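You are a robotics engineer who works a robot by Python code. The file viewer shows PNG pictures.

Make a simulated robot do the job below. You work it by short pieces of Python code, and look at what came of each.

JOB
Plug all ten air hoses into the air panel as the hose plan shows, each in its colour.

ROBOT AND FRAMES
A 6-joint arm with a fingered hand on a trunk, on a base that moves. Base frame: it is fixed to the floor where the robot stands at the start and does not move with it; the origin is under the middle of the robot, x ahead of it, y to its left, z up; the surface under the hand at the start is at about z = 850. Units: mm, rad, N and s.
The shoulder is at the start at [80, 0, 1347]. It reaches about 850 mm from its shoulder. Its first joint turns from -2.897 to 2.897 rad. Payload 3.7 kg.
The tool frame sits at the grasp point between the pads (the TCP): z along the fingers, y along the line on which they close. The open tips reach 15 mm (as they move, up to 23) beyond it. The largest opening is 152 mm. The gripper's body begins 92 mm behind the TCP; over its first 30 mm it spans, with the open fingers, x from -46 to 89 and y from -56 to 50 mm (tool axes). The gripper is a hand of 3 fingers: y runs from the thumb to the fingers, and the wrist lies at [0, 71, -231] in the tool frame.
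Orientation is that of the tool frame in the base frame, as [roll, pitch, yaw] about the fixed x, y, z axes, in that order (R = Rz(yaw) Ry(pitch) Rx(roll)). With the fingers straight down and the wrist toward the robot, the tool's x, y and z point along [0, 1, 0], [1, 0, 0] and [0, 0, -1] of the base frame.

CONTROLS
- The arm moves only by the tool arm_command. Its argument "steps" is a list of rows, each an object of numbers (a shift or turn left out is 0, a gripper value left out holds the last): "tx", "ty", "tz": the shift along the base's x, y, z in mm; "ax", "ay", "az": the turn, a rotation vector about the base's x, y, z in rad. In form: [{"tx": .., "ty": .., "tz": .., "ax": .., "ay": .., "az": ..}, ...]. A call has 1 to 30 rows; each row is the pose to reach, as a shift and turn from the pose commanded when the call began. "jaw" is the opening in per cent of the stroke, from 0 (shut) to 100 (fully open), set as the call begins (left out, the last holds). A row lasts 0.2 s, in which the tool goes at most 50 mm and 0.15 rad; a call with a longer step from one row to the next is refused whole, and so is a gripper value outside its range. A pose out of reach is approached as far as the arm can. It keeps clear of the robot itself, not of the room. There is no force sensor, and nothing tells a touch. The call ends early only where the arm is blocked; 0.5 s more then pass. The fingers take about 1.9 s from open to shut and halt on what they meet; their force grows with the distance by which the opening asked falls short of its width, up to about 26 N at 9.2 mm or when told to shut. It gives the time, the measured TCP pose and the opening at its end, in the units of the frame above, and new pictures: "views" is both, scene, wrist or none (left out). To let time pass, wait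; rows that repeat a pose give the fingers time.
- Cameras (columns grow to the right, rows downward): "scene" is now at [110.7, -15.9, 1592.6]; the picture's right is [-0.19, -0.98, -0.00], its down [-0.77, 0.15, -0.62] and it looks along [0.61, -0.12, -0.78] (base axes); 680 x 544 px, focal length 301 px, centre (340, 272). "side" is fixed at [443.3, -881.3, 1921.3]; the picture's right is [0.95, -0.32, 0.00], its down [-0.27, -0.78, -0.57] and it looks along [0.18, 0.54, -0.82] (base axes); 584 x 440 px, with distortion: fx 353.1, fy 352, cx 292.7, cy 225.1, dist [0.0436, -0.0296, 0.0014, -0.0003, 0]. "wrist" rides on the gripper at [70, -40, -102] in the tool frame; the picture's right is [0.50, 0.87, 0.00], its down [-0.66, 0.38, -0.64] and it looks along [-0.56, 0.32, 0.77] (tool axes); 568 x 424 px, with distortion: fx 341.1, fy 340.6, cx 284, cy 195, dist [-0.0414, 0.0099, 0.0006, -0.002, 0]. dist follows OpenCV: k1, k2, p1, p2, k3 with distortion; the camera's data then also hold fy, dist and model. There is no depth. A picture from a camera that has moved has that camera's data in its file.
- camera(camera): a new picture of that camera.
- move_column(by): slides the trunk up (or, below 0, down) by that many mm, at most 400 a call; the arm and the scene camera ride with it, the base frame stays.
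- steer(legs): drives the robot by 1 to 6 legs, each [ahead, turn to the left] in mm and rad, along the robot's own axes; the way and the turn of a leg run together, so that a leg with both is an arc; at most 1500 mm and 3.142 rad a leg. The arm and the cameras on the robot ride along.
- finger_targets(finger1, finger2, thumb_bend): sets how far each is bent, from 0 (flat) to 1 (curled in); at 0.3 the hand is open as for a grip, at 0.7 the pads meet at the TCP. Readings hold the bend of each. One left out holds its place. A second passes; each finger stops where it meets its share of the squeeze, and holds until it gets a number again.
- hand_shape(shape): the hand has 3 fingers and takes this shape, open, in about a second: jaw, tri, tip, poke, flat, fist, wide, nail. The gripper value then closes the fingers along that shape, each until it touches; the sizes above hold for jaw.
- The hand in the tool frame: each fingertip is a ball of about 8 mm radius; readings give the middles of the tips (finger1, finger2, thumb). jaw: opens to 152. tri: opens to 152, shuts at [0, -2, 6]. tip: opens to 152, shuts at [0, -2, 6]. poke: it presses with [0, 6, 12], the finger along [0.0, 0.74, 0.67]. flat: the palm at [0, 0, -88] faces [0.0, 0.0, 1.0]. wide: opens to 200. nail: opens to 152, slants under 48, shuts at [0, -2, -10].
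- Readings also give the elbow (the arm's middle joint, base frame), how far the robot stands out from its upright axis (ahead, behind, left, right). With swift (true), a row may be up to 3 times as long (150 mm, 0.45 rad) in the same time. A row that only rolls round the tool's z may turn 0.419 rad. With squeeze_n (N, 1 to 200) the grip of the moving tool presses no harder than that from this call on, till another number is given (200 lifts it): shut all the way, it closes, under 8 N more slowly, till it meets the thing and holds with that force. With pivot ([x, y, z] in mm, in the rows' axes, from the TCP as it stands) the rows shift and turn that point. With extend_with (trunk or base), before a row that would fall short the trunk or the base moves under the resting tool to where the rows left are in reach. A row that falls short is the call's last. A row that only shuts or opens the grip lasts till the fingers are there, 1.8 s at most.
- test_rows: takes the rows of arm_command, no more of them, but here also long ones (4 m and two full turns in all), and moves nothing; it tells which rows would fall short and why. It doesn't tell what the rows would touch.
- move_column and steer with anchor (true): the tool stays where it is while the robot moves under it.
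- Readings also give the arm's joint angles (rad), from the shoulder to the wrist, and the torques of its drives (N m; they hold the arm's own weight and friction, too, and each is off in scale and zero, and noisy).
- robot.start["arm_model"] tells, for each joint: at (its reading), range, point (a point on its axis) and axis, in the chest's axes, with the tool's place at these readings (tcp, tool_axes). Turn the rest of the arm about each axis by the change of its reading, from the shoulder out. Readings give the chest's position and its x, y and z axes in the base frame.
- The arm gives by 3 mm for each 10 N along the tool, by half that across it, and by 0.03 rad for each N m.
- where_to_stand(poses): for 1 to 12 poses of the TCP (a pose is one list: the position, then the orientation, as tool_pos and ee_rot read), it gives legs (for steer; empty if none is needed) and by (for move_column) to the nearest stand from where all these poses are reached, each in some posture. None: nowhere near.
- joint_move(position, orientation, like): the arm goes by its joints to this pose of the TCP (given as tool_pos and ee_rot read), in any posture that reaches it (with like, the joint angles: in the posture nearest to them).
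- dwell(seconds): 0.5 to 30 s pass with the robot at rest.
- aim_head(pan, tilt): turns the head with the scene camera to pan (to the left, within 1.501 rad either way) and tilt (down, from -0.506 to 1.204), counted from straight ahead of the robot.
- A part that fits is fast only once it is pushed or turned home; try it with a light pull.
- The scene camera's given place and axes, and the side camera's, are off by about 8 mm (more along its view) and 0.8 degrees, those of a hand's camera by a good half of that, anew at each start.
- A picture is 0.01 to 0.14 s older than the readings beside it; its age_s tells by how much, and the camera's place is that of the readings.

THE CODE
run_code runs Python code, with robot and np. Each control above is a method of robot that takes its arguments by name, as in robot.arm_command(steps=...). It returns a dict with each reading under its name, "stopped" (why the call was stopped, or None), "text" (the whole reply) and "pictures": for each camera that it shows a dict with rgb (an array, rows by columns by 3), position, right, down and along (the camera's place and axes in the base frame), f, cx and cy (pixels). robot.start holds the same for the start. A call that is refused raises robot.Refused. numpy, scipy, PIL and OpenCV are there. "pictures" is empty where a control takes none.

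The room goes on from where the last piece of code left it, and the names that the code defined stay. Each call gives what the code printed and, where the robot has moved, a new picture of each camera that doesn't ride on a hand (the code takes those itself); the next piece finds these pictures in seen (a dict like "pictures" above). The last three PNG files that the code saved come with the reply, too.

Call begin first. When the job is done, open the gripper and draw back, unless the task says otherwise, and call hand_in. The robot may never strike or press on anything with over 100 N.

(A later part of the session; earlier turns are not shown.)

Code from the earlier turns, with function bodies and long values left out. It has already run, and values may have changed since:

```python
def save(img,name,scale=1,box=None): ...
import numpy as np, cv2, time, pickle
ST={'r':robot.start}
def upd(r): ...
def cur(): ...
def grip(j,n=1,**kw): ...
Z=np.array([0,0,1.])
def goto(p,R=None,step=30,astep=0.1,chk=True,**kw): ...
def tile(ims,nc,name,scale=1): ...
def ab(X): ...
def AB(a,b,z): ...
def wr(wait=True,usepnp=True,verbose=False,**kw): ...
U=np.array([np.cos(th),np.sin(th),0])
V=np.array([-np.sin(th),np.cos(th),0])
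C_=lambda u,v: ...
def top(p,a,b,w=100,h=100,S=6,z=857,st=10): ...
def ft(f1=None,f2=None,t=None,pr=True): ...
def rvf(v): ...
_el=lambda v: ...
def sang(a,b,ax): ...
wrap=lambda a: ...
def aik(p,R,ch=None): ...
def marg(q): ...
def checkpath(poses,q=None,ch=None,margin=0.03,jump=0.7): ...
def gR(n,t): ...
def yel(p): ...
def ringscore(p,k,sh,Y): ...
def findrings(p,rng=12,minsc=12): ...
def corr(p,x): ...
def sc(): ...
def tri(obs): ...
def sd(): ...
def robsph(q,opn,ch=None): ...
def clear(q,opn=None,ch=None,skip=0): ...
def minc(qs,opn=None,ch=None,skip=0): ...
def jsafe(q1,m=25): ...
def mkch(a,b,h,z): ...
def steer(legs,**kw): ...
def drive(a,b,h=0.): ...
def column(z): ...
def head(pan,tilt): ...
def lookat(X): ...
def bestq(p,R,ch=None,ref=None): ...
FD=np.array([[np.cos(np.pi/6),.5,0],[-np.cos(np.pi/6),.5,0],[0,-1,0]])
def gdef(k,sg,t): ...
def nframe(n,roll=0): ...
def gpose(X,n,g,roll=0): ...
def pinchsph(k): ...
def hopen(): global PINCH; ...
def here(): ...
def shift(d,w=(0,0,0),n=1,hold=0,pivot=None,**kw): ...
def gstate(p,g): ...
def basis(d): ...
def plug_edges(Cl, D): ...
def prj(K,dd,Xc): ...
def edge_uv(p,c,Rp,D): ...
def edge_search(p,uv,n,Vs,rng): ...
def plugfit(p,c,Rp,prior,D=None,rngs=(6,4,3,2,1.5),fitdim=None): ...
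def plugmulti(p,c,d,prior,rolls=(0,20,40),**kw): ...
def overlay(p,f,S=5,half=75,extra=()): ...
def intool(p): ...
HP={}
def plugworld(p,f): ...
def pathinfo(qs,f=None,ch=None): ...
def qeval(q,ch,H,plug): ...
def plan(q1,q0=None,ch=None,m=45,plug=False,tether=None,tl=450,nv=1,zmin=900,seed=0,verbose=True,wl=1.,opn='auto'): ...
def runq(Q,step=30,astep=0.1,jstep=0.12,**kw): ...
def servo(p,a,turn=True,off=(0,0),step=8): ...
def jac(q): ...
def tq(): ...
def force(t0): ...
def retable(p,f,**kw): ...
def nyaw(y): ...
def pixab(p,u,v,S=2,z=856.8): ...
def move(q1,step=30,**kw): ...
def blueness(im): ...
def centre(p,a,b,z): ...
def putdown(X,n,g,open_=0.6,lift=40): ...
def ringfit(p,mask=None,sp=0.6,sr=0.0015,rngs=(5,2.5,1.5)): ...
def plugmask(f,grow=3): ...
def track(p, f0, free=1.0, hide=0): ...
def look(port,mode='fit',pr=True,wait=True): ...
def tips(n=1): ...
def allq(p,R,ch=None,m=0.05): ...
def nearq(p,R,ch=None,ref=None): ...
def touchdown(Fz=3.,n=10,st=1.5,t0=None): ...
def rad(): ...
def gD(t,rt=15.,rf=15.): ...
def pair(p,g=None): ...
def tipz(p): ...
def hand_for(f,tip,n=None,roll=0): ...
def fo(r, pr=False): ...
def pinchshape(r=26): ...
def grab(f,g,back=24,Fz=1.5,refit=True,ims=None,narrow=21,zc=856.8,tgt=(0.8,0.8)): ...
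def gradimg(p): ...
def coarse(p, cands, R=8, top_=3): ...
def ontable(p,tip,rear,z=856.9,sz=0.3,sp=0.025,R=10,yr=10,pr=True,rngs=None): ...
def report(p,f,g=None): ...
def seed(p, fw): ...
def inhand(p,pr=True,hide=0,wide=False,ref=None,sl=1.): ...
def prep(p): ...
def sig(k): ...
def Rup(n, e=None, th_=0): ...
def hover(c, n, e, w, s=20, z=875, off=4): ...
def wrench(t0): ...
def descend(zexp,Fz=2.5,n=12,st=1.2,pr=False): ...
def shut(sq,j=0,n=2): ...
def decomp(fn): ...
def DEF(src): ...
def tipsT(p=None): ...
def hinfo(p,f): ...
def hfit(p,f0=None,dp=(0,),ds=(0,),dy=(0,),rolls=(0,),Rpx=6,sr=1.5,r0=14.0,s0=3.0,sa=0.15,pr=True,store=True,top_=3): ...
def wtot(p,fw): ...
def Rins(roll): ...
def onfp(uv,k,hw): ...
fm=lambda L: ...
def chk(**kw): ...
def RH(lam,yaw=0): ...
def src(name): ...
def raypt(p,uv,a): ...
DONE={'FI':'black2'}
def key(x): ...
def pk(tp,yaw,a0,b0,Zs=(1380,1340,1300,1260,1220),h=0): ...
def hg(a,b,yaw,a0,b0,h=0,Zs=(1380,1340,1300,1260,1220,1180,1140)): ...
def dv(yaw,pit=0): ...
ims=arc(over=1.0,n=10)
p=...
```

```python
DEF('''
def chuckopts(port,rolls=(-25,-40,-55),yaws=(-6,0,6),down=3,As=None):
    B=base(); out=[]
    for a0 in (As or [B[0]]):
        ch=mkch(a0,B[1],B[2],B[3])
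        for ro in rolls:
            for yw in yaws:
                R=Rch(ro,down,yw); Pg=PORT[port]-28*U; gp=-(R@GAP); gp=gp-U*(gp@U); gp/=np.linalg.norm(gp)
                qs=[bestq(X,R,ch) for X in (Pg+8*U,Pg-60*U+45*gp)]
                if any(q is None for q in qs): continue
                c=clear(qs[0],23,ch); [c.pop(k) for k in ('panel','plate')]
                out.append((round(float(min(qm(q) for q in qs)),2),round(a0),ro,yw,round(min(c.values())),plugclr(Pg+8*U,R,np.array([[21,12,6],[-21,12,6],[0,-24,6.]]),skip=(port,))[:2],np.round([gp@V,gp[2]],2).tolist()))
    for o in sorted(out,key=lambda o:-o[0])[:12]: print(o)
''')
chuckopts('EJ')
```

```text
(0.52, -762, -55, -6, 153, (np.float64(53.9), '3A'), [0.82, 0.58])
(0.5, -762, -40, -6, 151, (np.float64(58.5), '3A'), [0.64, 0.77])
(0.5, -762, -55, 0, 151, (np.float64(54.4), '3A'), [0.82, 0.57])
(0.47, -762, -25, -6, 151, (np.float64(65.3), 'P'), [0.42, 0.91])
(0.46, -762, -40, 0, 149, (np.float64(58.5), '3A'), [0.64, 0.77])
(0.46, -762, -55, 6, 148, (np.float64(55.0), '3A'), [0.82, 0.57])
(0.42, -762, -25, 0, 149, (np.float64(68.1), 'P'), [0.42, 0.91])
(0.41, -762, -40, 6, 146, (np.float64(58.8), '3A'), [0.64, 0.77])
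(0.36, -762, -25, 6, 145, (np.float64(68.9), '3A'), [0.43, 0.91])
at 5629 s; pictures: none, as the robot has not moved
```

```python
chuckopts('EJ',rolls=(0,10,20))
shift(-45*U+15*Z,n=3)
jcarry(AB(-125,-68,1205),Rch(8,3,-4),zmin=1170)
p=chuckon('EJ',8,3,-4)
save(p['rgb'],'b.png',1.2); zoomside()
```

```text
(0.4, -762, 0, -6, 154, (np.float64(55.1), 'SU'), [-0.01, 1.0])
(0.36, -762, 10, -6, 156, (np.float64(46.8), 'SU'), [-0.18, 0.98])
(0.33, -762, 0, 0, 152, (np.float64(61.3), 'SU'), [-0.0, 1.0])
(0.33, -762, 20, -6, 158, (np.float64(41.4), 'SU'), [-0.35, 0.94])
(0.29, -762, 10, 0, 155, (np.float64(53.6), 'SU'), [-0.17, 0.98])
(0.25, -762, 20, 0, 158, (np.float64(48.4), 'SU'), [-0.34, 0.94])
(0.24, -762, 0, 6, 150, (np.float64(68.1), 'SU'), [0.01, 1.0])
(0.18, -762, 10, 6, 153, (np.float64(60.9), 'SU'), [-0.17, 0.99])
(0.12, -762, 20, 6, 156, (np.float64(56.1), 'SU'), [-0.34, 0.94])
track [(-111, -48, 1206), (-101, -43, 1193), (-98, -41, 1188), (-100, -44, 1189), (-109, -52, 1196), (-125, -67, 1205)] clr 79 panel qm 0.05 self 202
err [1.3 0.6 0. ]
err [0.2 0.2 0. ] rings 192
at 5653 s; pictures: scene, side, b.png, z.png
```

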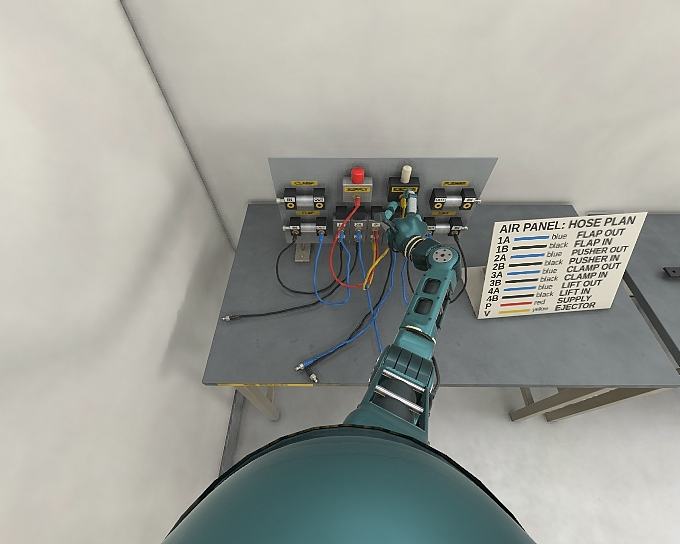

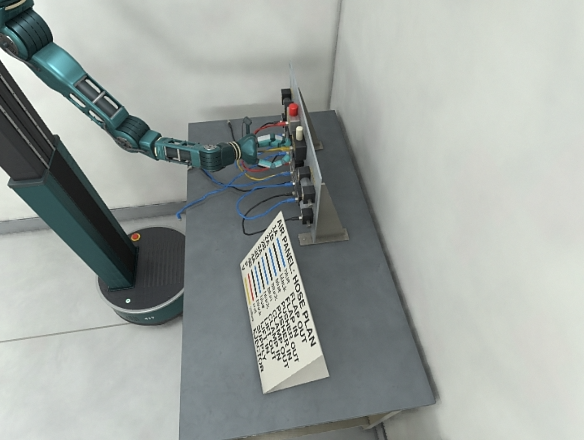

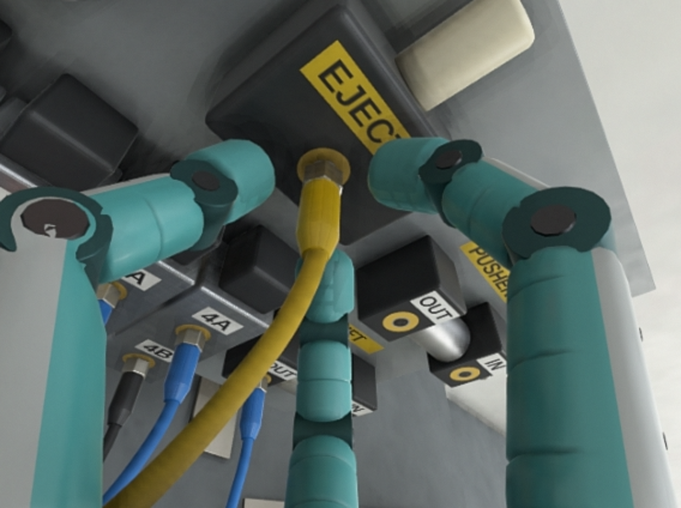

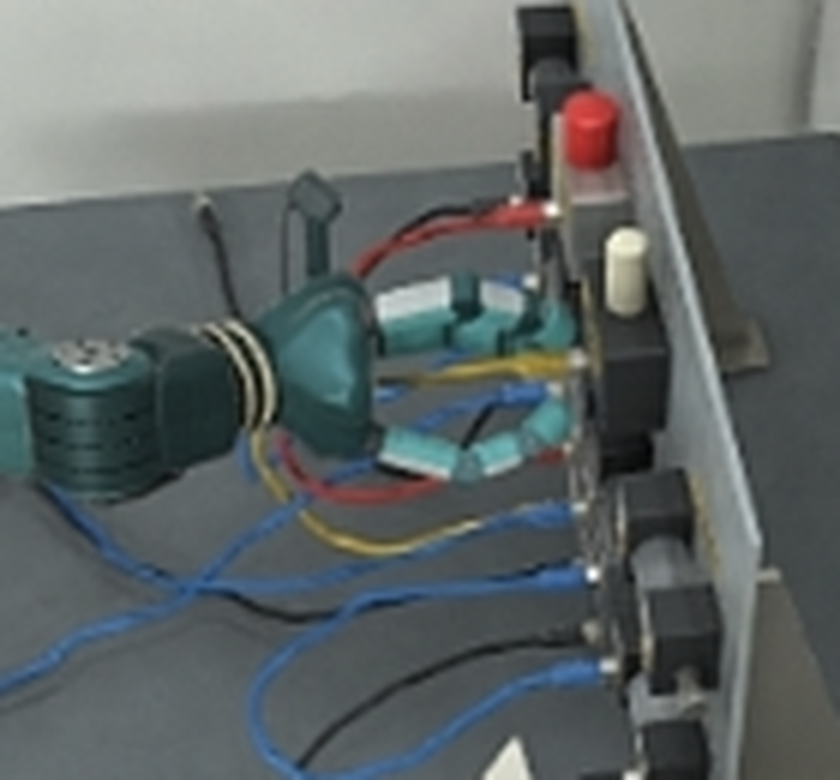

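```python
p,click,held=chuckpush('EJ'); print(held)
```

```text
opening 11.5 [[9.7, 6.3, 4.9], [-9.0, 4.9, 6.2], [0.2, -14.1, 6.6]]
opening 11.4 [[9.7, 6.3, 4.9], [-9.0, 5.3, 4.8], [-0.6, -13.4, 5.1]]
tcp [-26.5   0.   -0.3] F [-1.9  0.4 -0.4] r [11.6 10.4 13.4] z [5. 5. 5.]
tcp [-26.2  -0.   -0.4] F [ 3.4 -0.1 -0.4] r [11.6 10.4 13.4] z [5. 5. 5.]
tcp [-25.8  -0.   -0.1] F [11.7 -0.1 -0.3] r [11.6 10.4 13.4] z [5. 5. 5.]
tcp [-25.    0.   -0.1] F [18.   0.1 -0.5] r [11.6 10.4 13.4] z [5. 5. 5.]
tcp [-20.9  -0.5  -0.1] F [14.3  0.7 -0.7] r [ 9.8 10.4 13.5] z [4. 5. 4.]
  click
tcp [-20.3  -0.8   0.1] F [20.6  1.5 -0.8] r [ 9.8 10.4 13.5] z [4. 5. 4.]
tcp [-20.2  -0.7  -0.2] F [21.2  1.7 -2. ] r [10.5 10.4 13.5] z [4. 5. 4.]
tcp [-20.4  -0.8   0.1] F [21.6  3.  -1.1] r [10.5 10.4 12.2] z [4. 5. 5.]
tcp [-20.4  -0.8   0.2] F [22.3  1.8  0.1] r [10.5 10.4 12.2] z [4. 5. 5.]
tcp [-20.4  -1.2   0.2] F [20.7 -0.9 -0.5] r [10.5 10.4 12.2] z [4. 5. 5.]
tcp [-20.4  -1.2   0.1] F [20.7  1.2 -0.7] r [10.5 10.4 12.2] z [4. 5. 5.]
tcp [-21.1  -1.    0.1] F [ 5.1  1.5 -0.5] r [10.5 10.4 12.2] z [4. 5. 5.]
tcp [-21.3  -0.9   0.1] F [ 1.4  2.  -0.1] r [ 9.7 10.4 12.2] z [5. 5. 5.]
tcp [-21.4  -0.8   0.1] F [-0.8  2.2 -0.9] r [ 9.7 10.4 12.2] z [5. 5. 5.]
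tcp [-21.9  -0.5  -0. ] F [-5.   2.1 -1. ] r [11.7 10.4 12.2] z [6. 5. 5.]
tcp [-22.   -0.3  -0.1] F [-8.2  2.3 -1. ] r [11.7 10.4 12.2] z [6. 5. 5.]
EJ depth 12.5 yaw -4.5 pitch -1.3 score 0.51 n 67
held in pull: True
click 1
True
at 5682 s; pictures: scene, side, a.png, b.png
```

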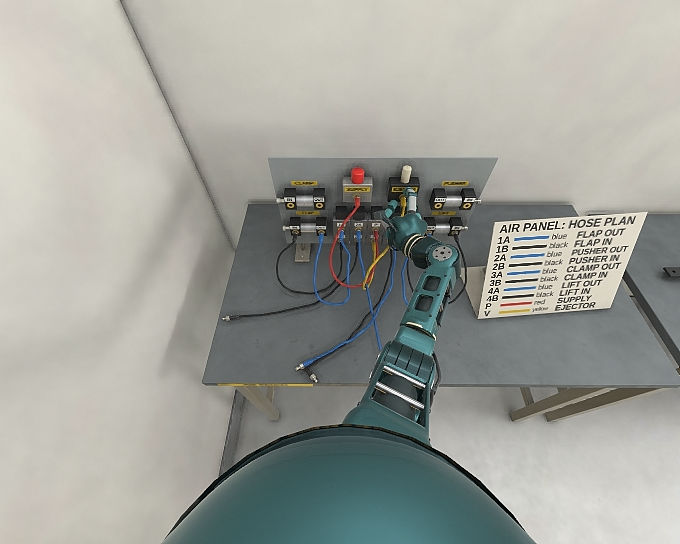

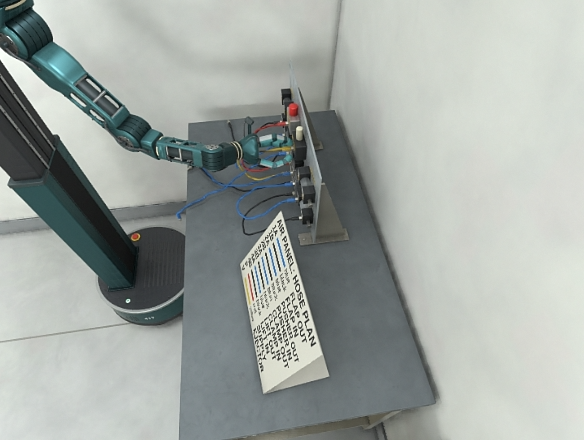

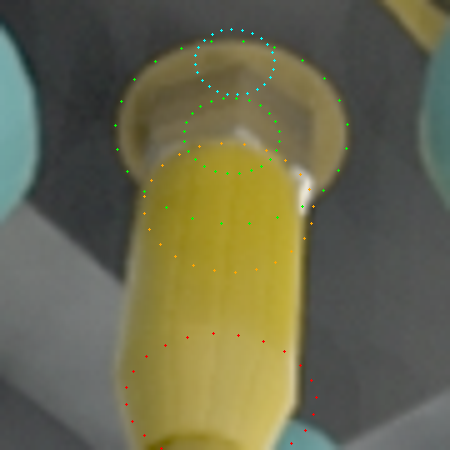

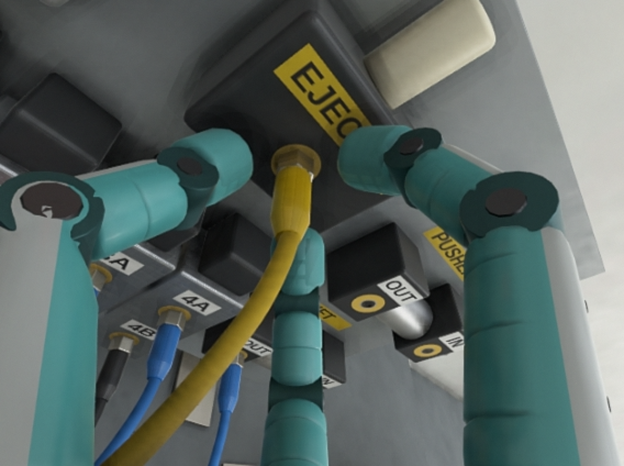

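```python
DONE['EJ']=1
shift(-25*U+10*Z,n=3); shift(-20*U+45*Z,n=4); shift(-20*U+45*Z,n=4,hold=1)
shape('nail',24); print(loopclr())
with loops(): park(b=-200,a=-400,z=1100)
survey(b=150,w=720,a=-230,h=480,S=1.9)
```

```text
(60, 'yel2')
plan ok True min clr 81 len 279 zmax 1242 
at 5702 s; pictures: scene, side, s.png
```

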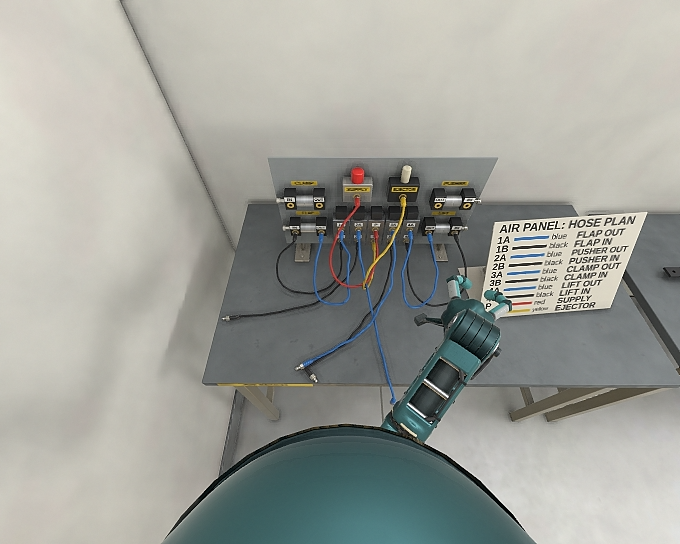

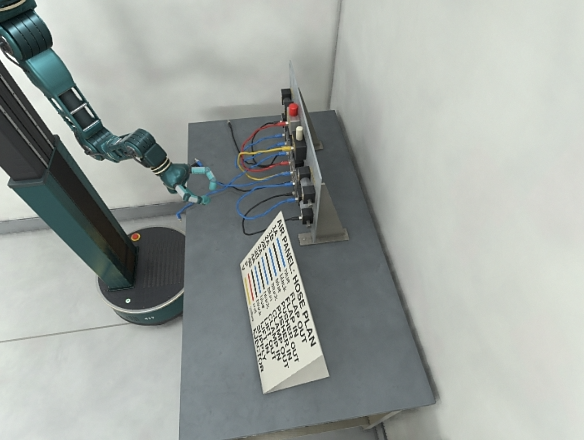

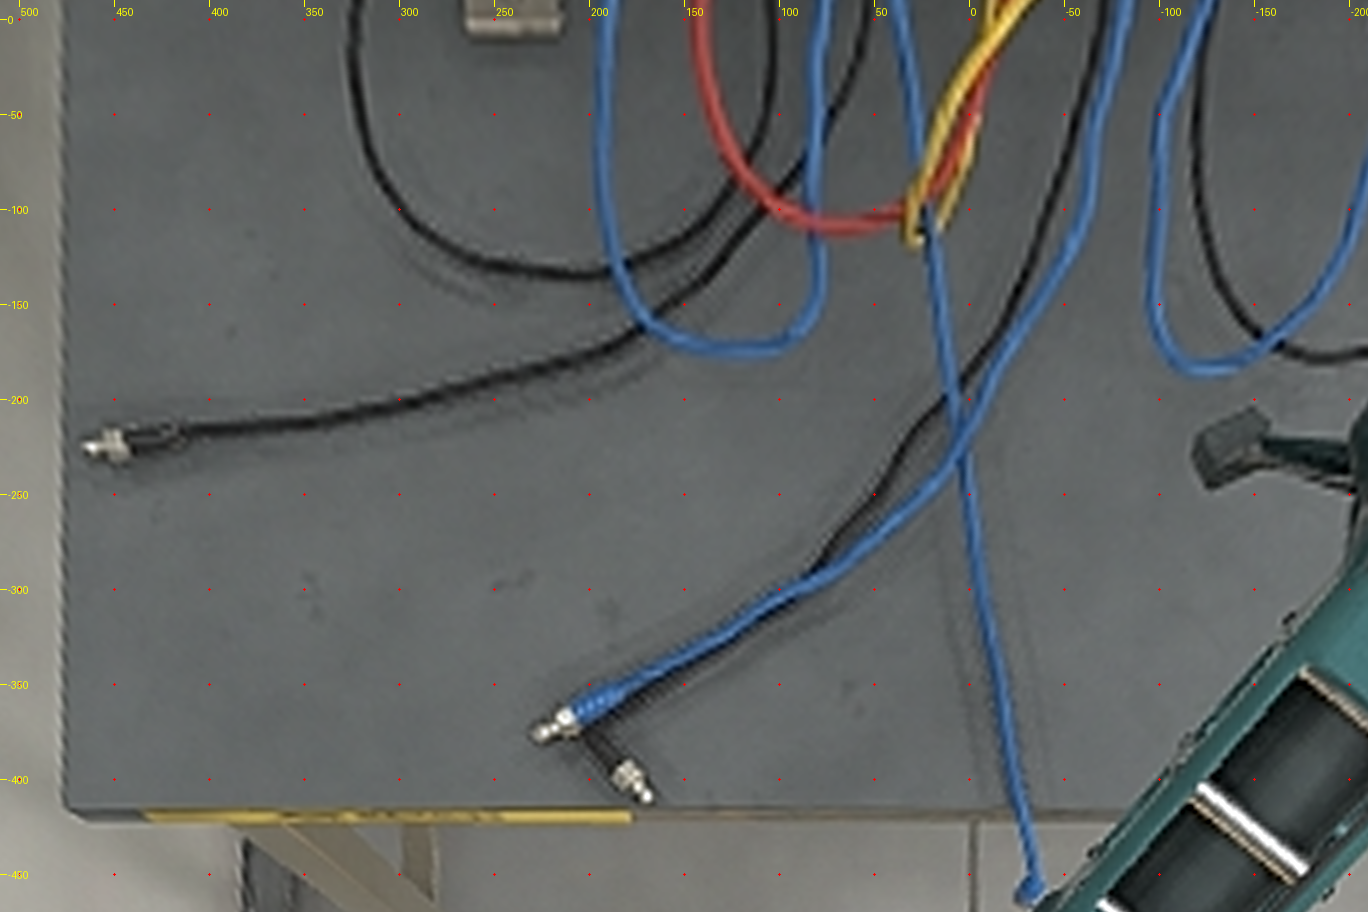

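```python
tip=(-378,230); rear=(-356,185)
picksearch(tip,rear,As=(-860,-830,-800,-765),Bs=(100,),Zs=(1467,1420),gs='A')
picksearch(tip,rear,As=(-860,-830,-800,-765),Bs=(100,),Zs=(1467,),gs='B',top_=3)
toa(-830,False)
with loops(): p,fw=gohover(tip,rear,'A')
save(top(p,-365,195,150,120,6,z=857,st=10),'a.png',1); save(p['rgb'],'b.png',1.2)
```

```text
(40.0, 'A', -830, 100, 0, 1467, 0.2, 'wallL', 288)
(33.9, 'A', -800, 100, 0, 1467, 0.14, 'wallL', 288)
(31.5, 'A', -860, 100, 0, 1420, 0.11, 'wallL', 288)
(30.3, 'A', -860, 100, 0, 1467, 0.1, 'wallL', 288)
(27.8, 'A', -765, 100, 0, 1467, 0.08, 'wallL', 288)
(24.9, 'A', -830, 100, 0, 1420, 0.05, 'wallL', 288)
(40.0, 'B', -765, 100, 0, 1467, 0.37, 'panel', 308)
(40.0, 'B', -800, 100, 0, 1467, 0.47, 'panel', 308)
(40.0, 'B', -830, 100, 0, 1467, 0.48, 'panel', 308)
plan ok True min clr 42 len 437 zmax 1095 
table plug c [-372.1  216.2  857.1] yaw 116.8 pitch -2.9 score 0.73 n 42 [0.0, 0.92, 0.68, 0.64]
at 5712 s; pictures: scene, side, a.png, b.png
```

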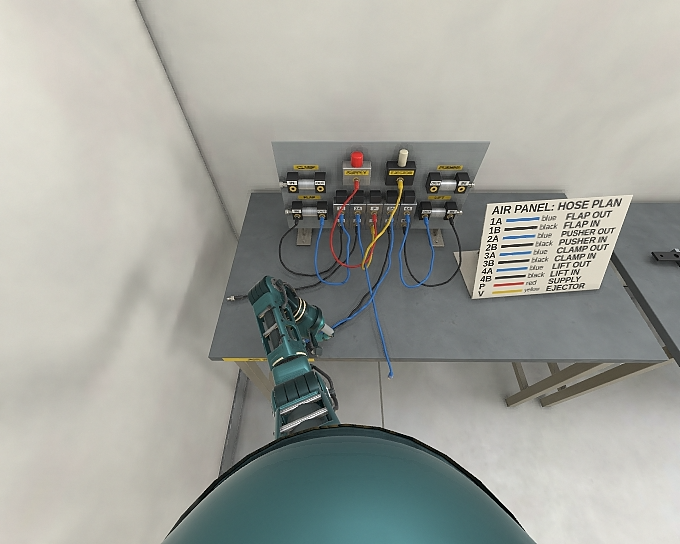

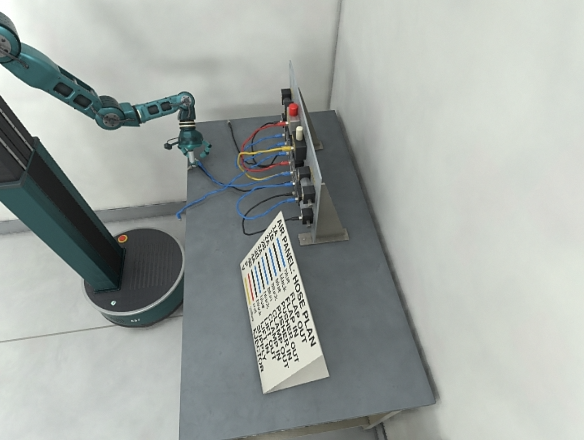

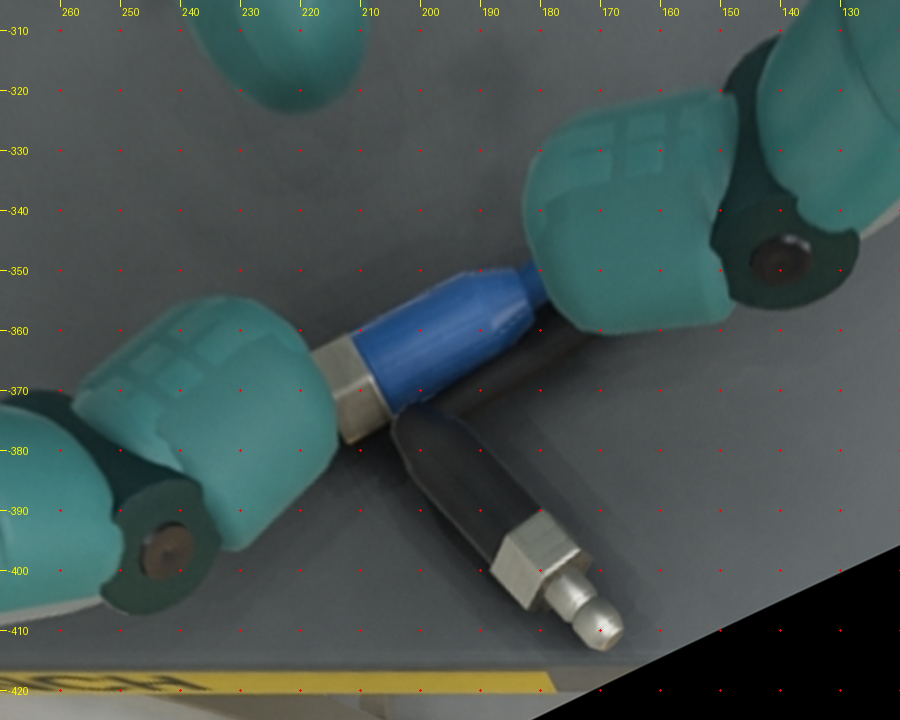

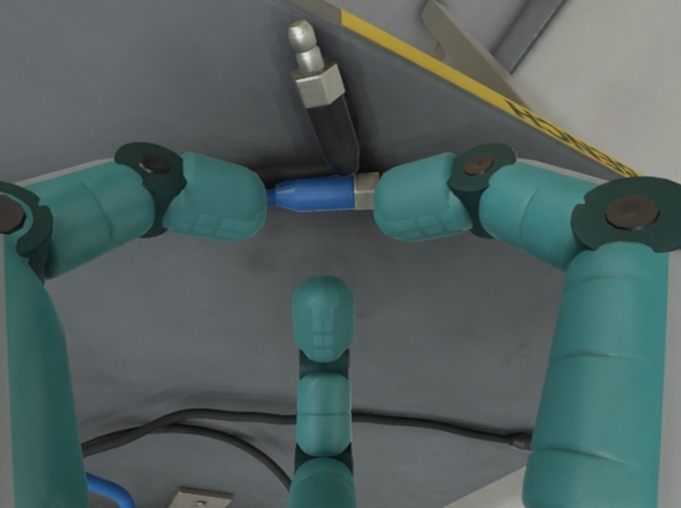

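```python
e,w_=GRIPS['B']; n_=nyaw(fw['yaw'])
X,R=hover(fw['c'],n_,e,w_,s=0,z=848,off=5); print([ab(X+R@t).round(0) for t in tipsT()])
shift(20*Z,n=2)
fmove(bestq(X+50*Z,R)); goto(X+25*Z,R,step=10); descend(848.5); shut(6,n=5); shift(9*Z,n=2,hold=1)
p=wr(usepnp=False); i0=p['rgb']; print(ST['r']['opening'])
goto(AB(-345,255,866),R,step=8); goto(AB(-318,290,858),R,step=8,hold=1)
hosedrop(up=45)
p=wr(usepnp=False); tile([i0,p['rgb']],2,'b.png',1.0); save(top(p,-320,260,220,170,4,z=857,st=20),'a.png',1)
```

```text
[array([-391.,  206.,  858.]), array([-366.,  245.,  858.]), array([-346.,  205.,  859.])]
plan ok True min clr 33 len 103 zmax 947 
touch at cmd z 844.9 [ 0.3  0.2 -3.7]
opening 18.9 [[14.1, 7.9, -10.7], [-13.9, 7.0, -10.8], [-0.4, -16.3, -11.3]]
17.8
at 5734 s; pictures: scene, side, b.png, a.png
```

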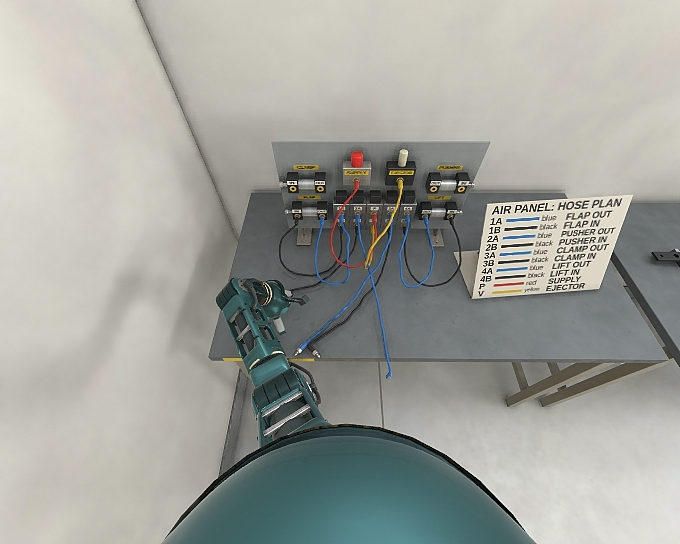

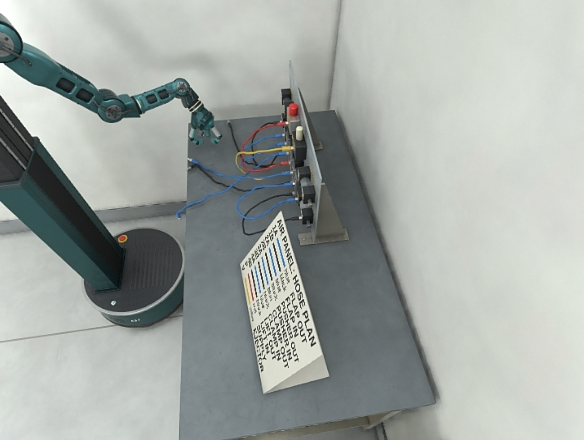

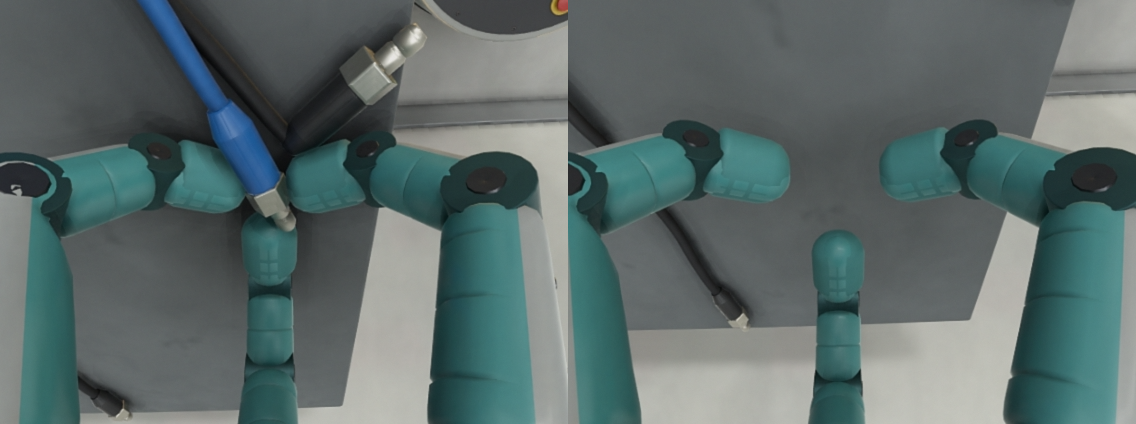

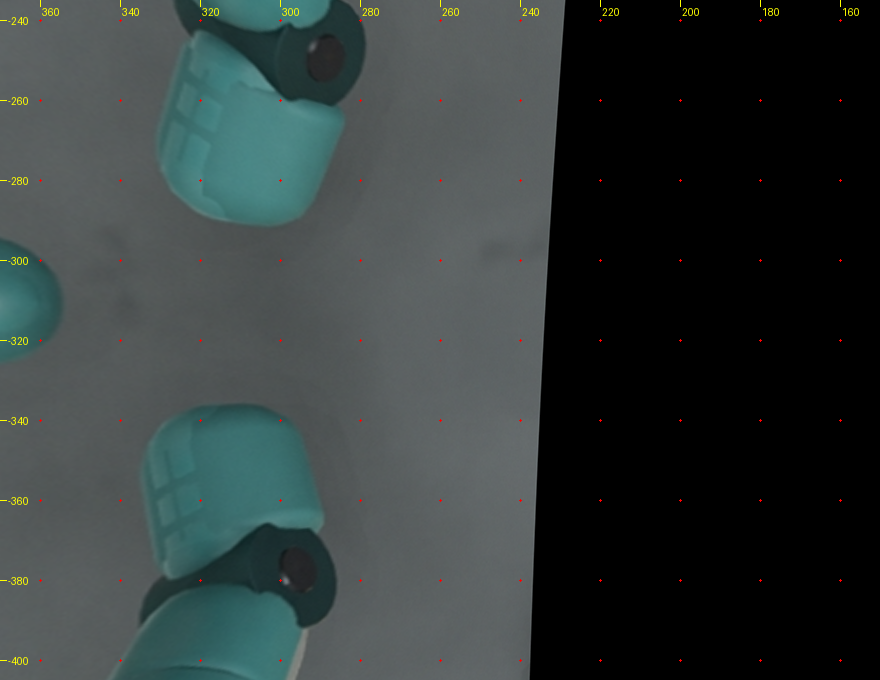

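```python
survey(b=100,w=460,a=-280,h=360,S=2.8)
p=sd(); save(p['rgb'],'z.png',7,(170,130,310,240))
```

```text
at 5734 s; pictures: s.png, z.png
```

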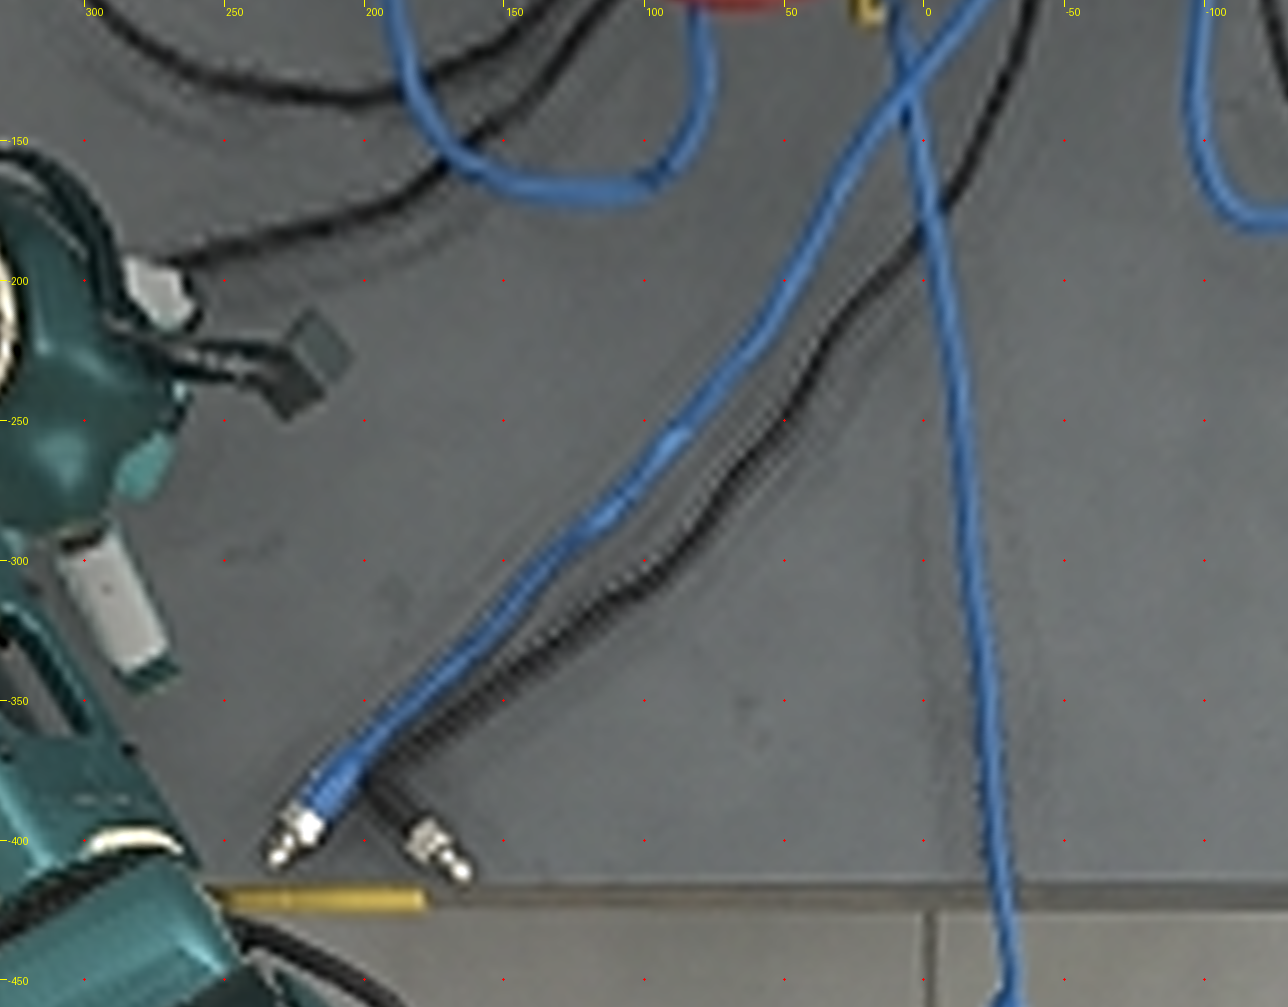

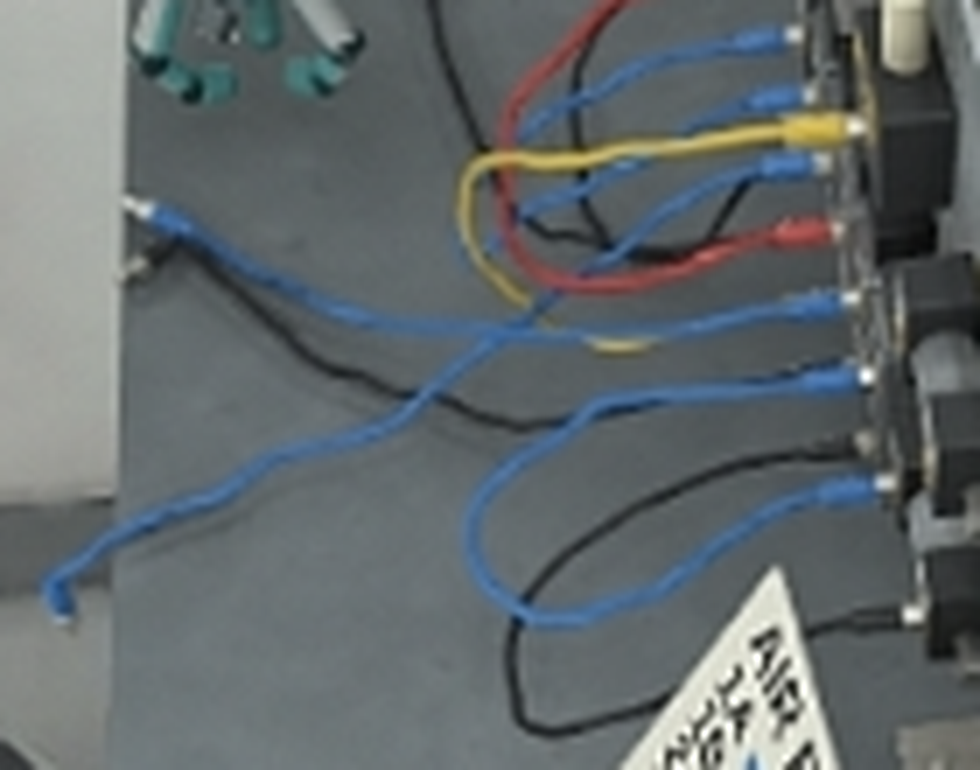

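```python
pts=[(-305,133,137),(-300,140,137,900),(-240,200,110,900),(-235,190,110,856)]
o=hosestand(pts,As=(-830,-790,-750,-720),Zs=(1467,))
for k in range(3):
    for sg in (1,-1):
        X,R=hoseposes(-305,133,137,k,sg)[1]; ww=R@FD[k]; print(k,sg,round(np.degrees(np.arctan2(ww@V,ww@U))),end=' | ')
```

```text
[(-10, -830, 99, 1467, 2, -1), (-8, -790, 99, 1467, 0, 1), (-6, -750, 99, 1467, 0, 1), (-4, -720, 99, 1467, 0, 1), (-4, -720, 99, 1467, 1, -1), (-2, -750, 99, 1467, 1, 1), (-1, -830, 99, 1467, 0, 1), (1, -790, 99, 1467, 2, -1)]
0 1 -133 | 0 -1 47 | 1 1 -133 | 1 -1 47 | 2 1 -133 | 2 -1 47 |
at 5734 s; pictures: none, as the robot has not moved
```

```python
toa(-790,False)
with loops(): p=hoseat(-305,133,137,0,1)
save(p['rgb'],'b.png',1.0)
```

```text
plan ok True min clr 40 len 163 zmax 925
at 5741 s; pictures: scene, side, a.png, b.png
```

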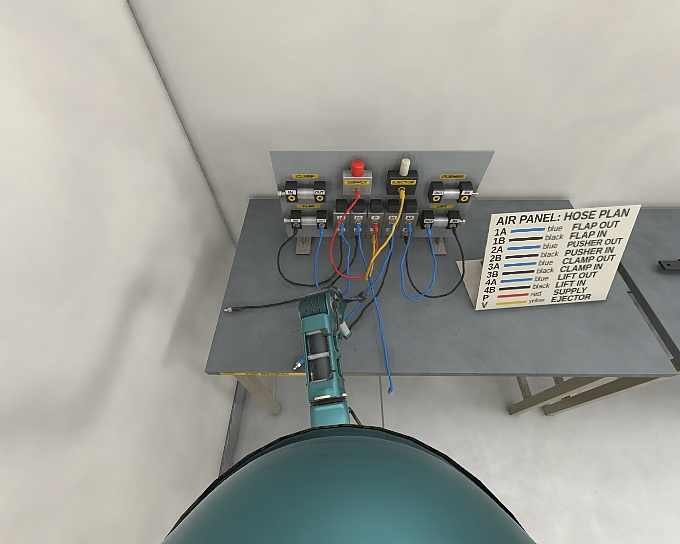

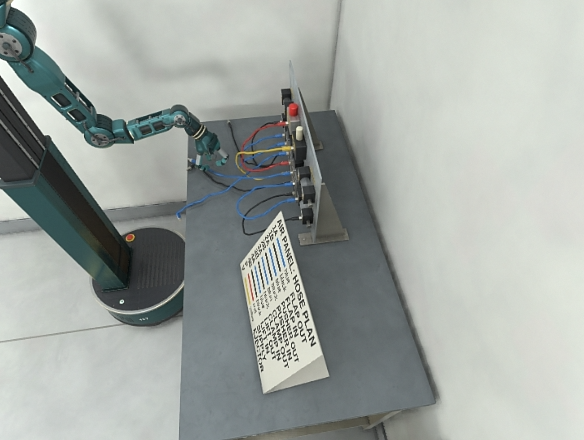

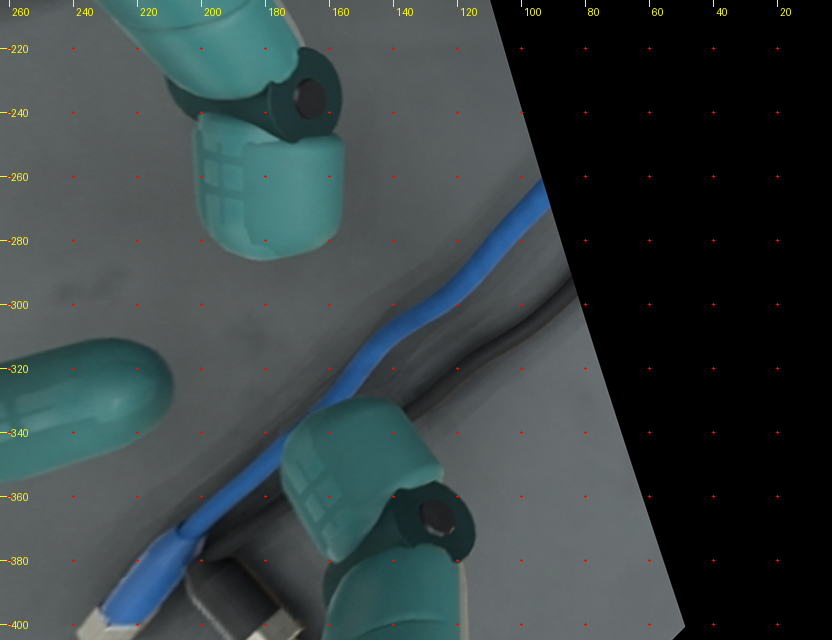

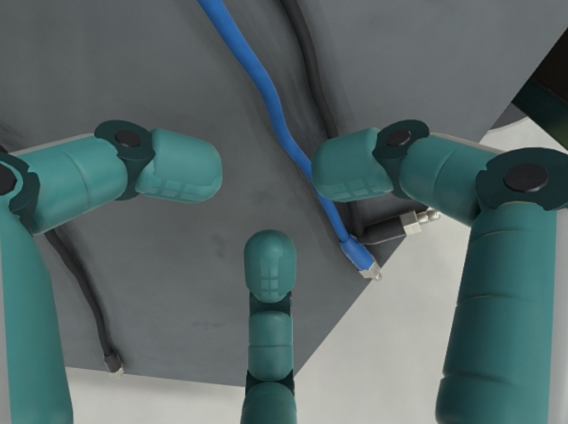

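```python
hosegrab(-302,149,135,zt=848.5)
p=wr(usepnp=False); i0=p['rgb']
assert ST['r']['opening']>=2.0
hosepath([(-295,155,132,885),(-272,180,118,890),(-258,186,108,875),(-256,178,106,857)],step=8,astep=0.05)
p=wr(usepnp=False); tile([i0,p['rgb']],2,'b.png',1.0)
p=sd(); save(top(p,-290,230,400,300,2.4,z=855,st=50),'a.png',1)
```

```text
touch at cmd z 848.5 [ 1.3  0.7 -3.6]
opening 0.0 [[7.4, 4.4, -8.4], [-5.5, 3.1, -6.3], [0.1, -7.4, -7.2]]
opening 0.0
Traceback (most recent call last):
  File "code654", line 3, in <module>
    assert ST['r']['opening']>=2.0
           ^^^^^^^^^^^^^^^^^^^^^^^
AssertionError
at 5750 s; pictures: scene, side
```

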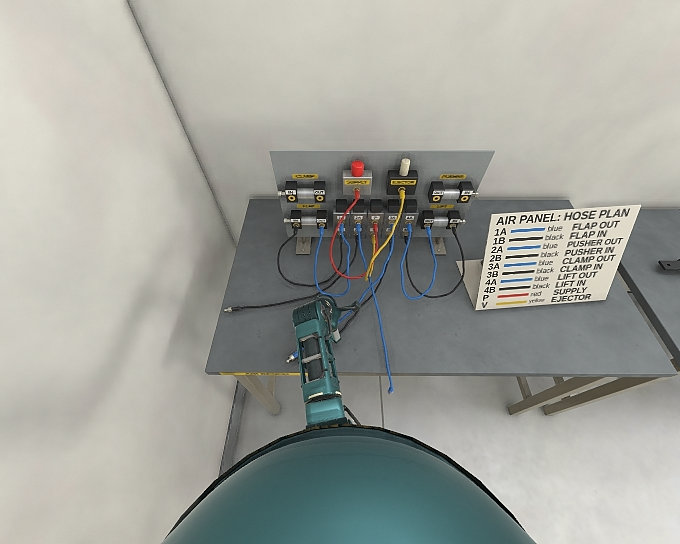

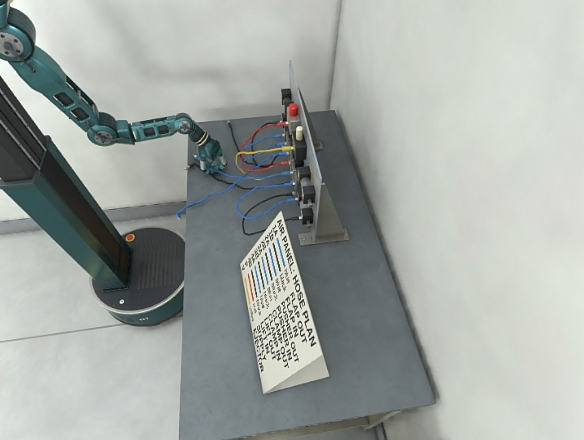

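```python
p=wr(usepnp=False); save(p['rgb'],'b.png',1.3); print(ab(cur()[0]))
p=sd(); save(p['rgb'],'z.png',7,(170,130,310,240))
```

```text
[-300.442  151.344  859.   ]
at 5754 s; pictures: scene, side, b.png, z.png
```

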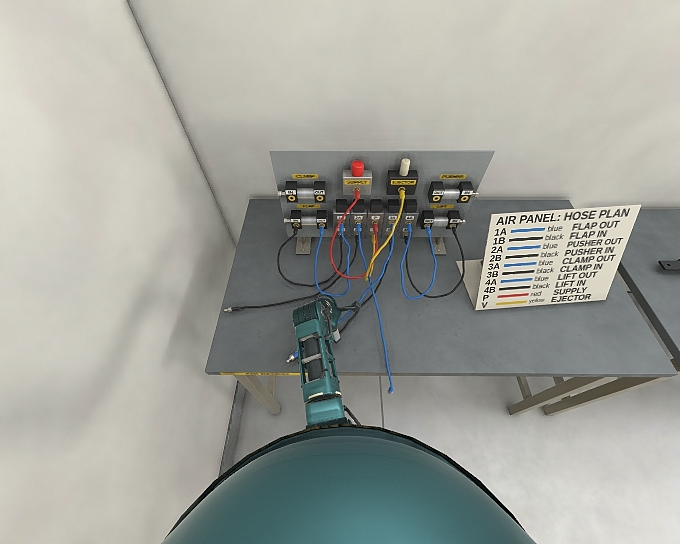

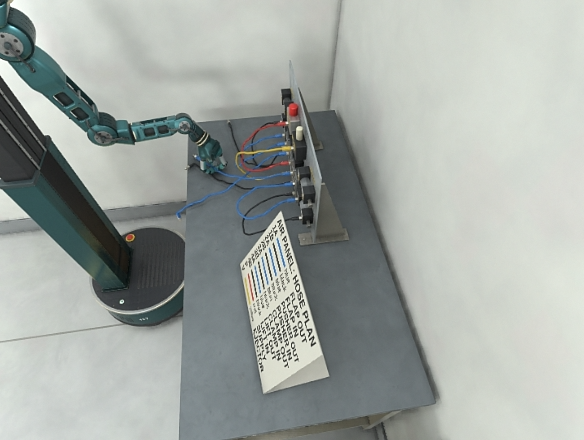

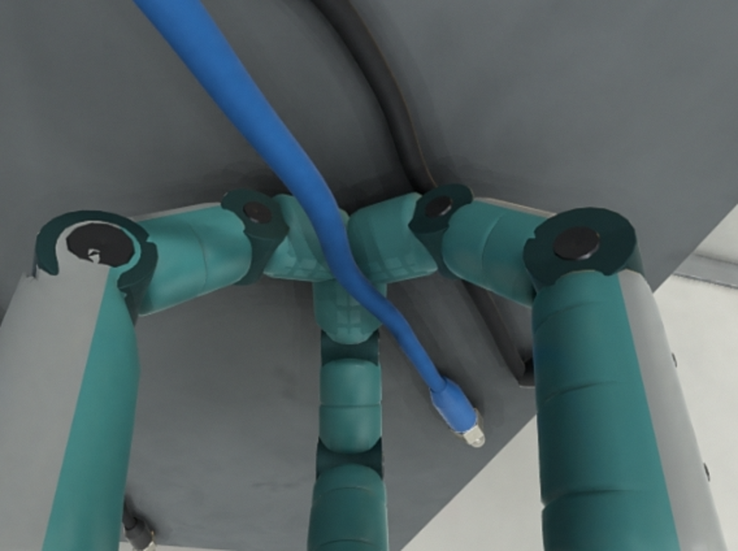

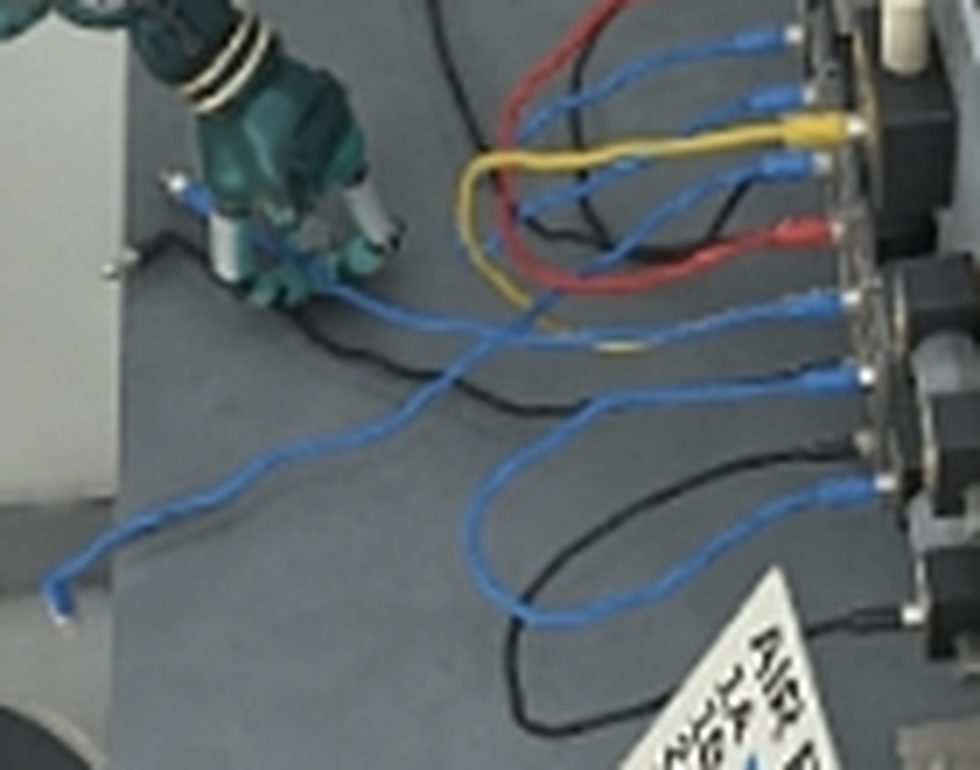

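```python
hosepath([(-295,175,128,862),(-280,215,118,862),(-268,240,112,860)],step=7,astep=0.05)
p=wr(usepnp=False); i0=p['rgb']
shift((0,0,851-cur()[0][2]),n=2,hold=1); grip(24); upd(robot.dwell(seconds=1.0)); shift(55*Z,n=5,hold=1)
p=wr(usepnp=False); tile([i0,p['rgb']],2,'b.png',1.0)
p=sd(); save(top(p,-290,230,400,300,2.4,z=855,st=50),'a.png',1)
```

```text
lean 0
at 5768 s; pictures: scene, side, b.png, a.png
```

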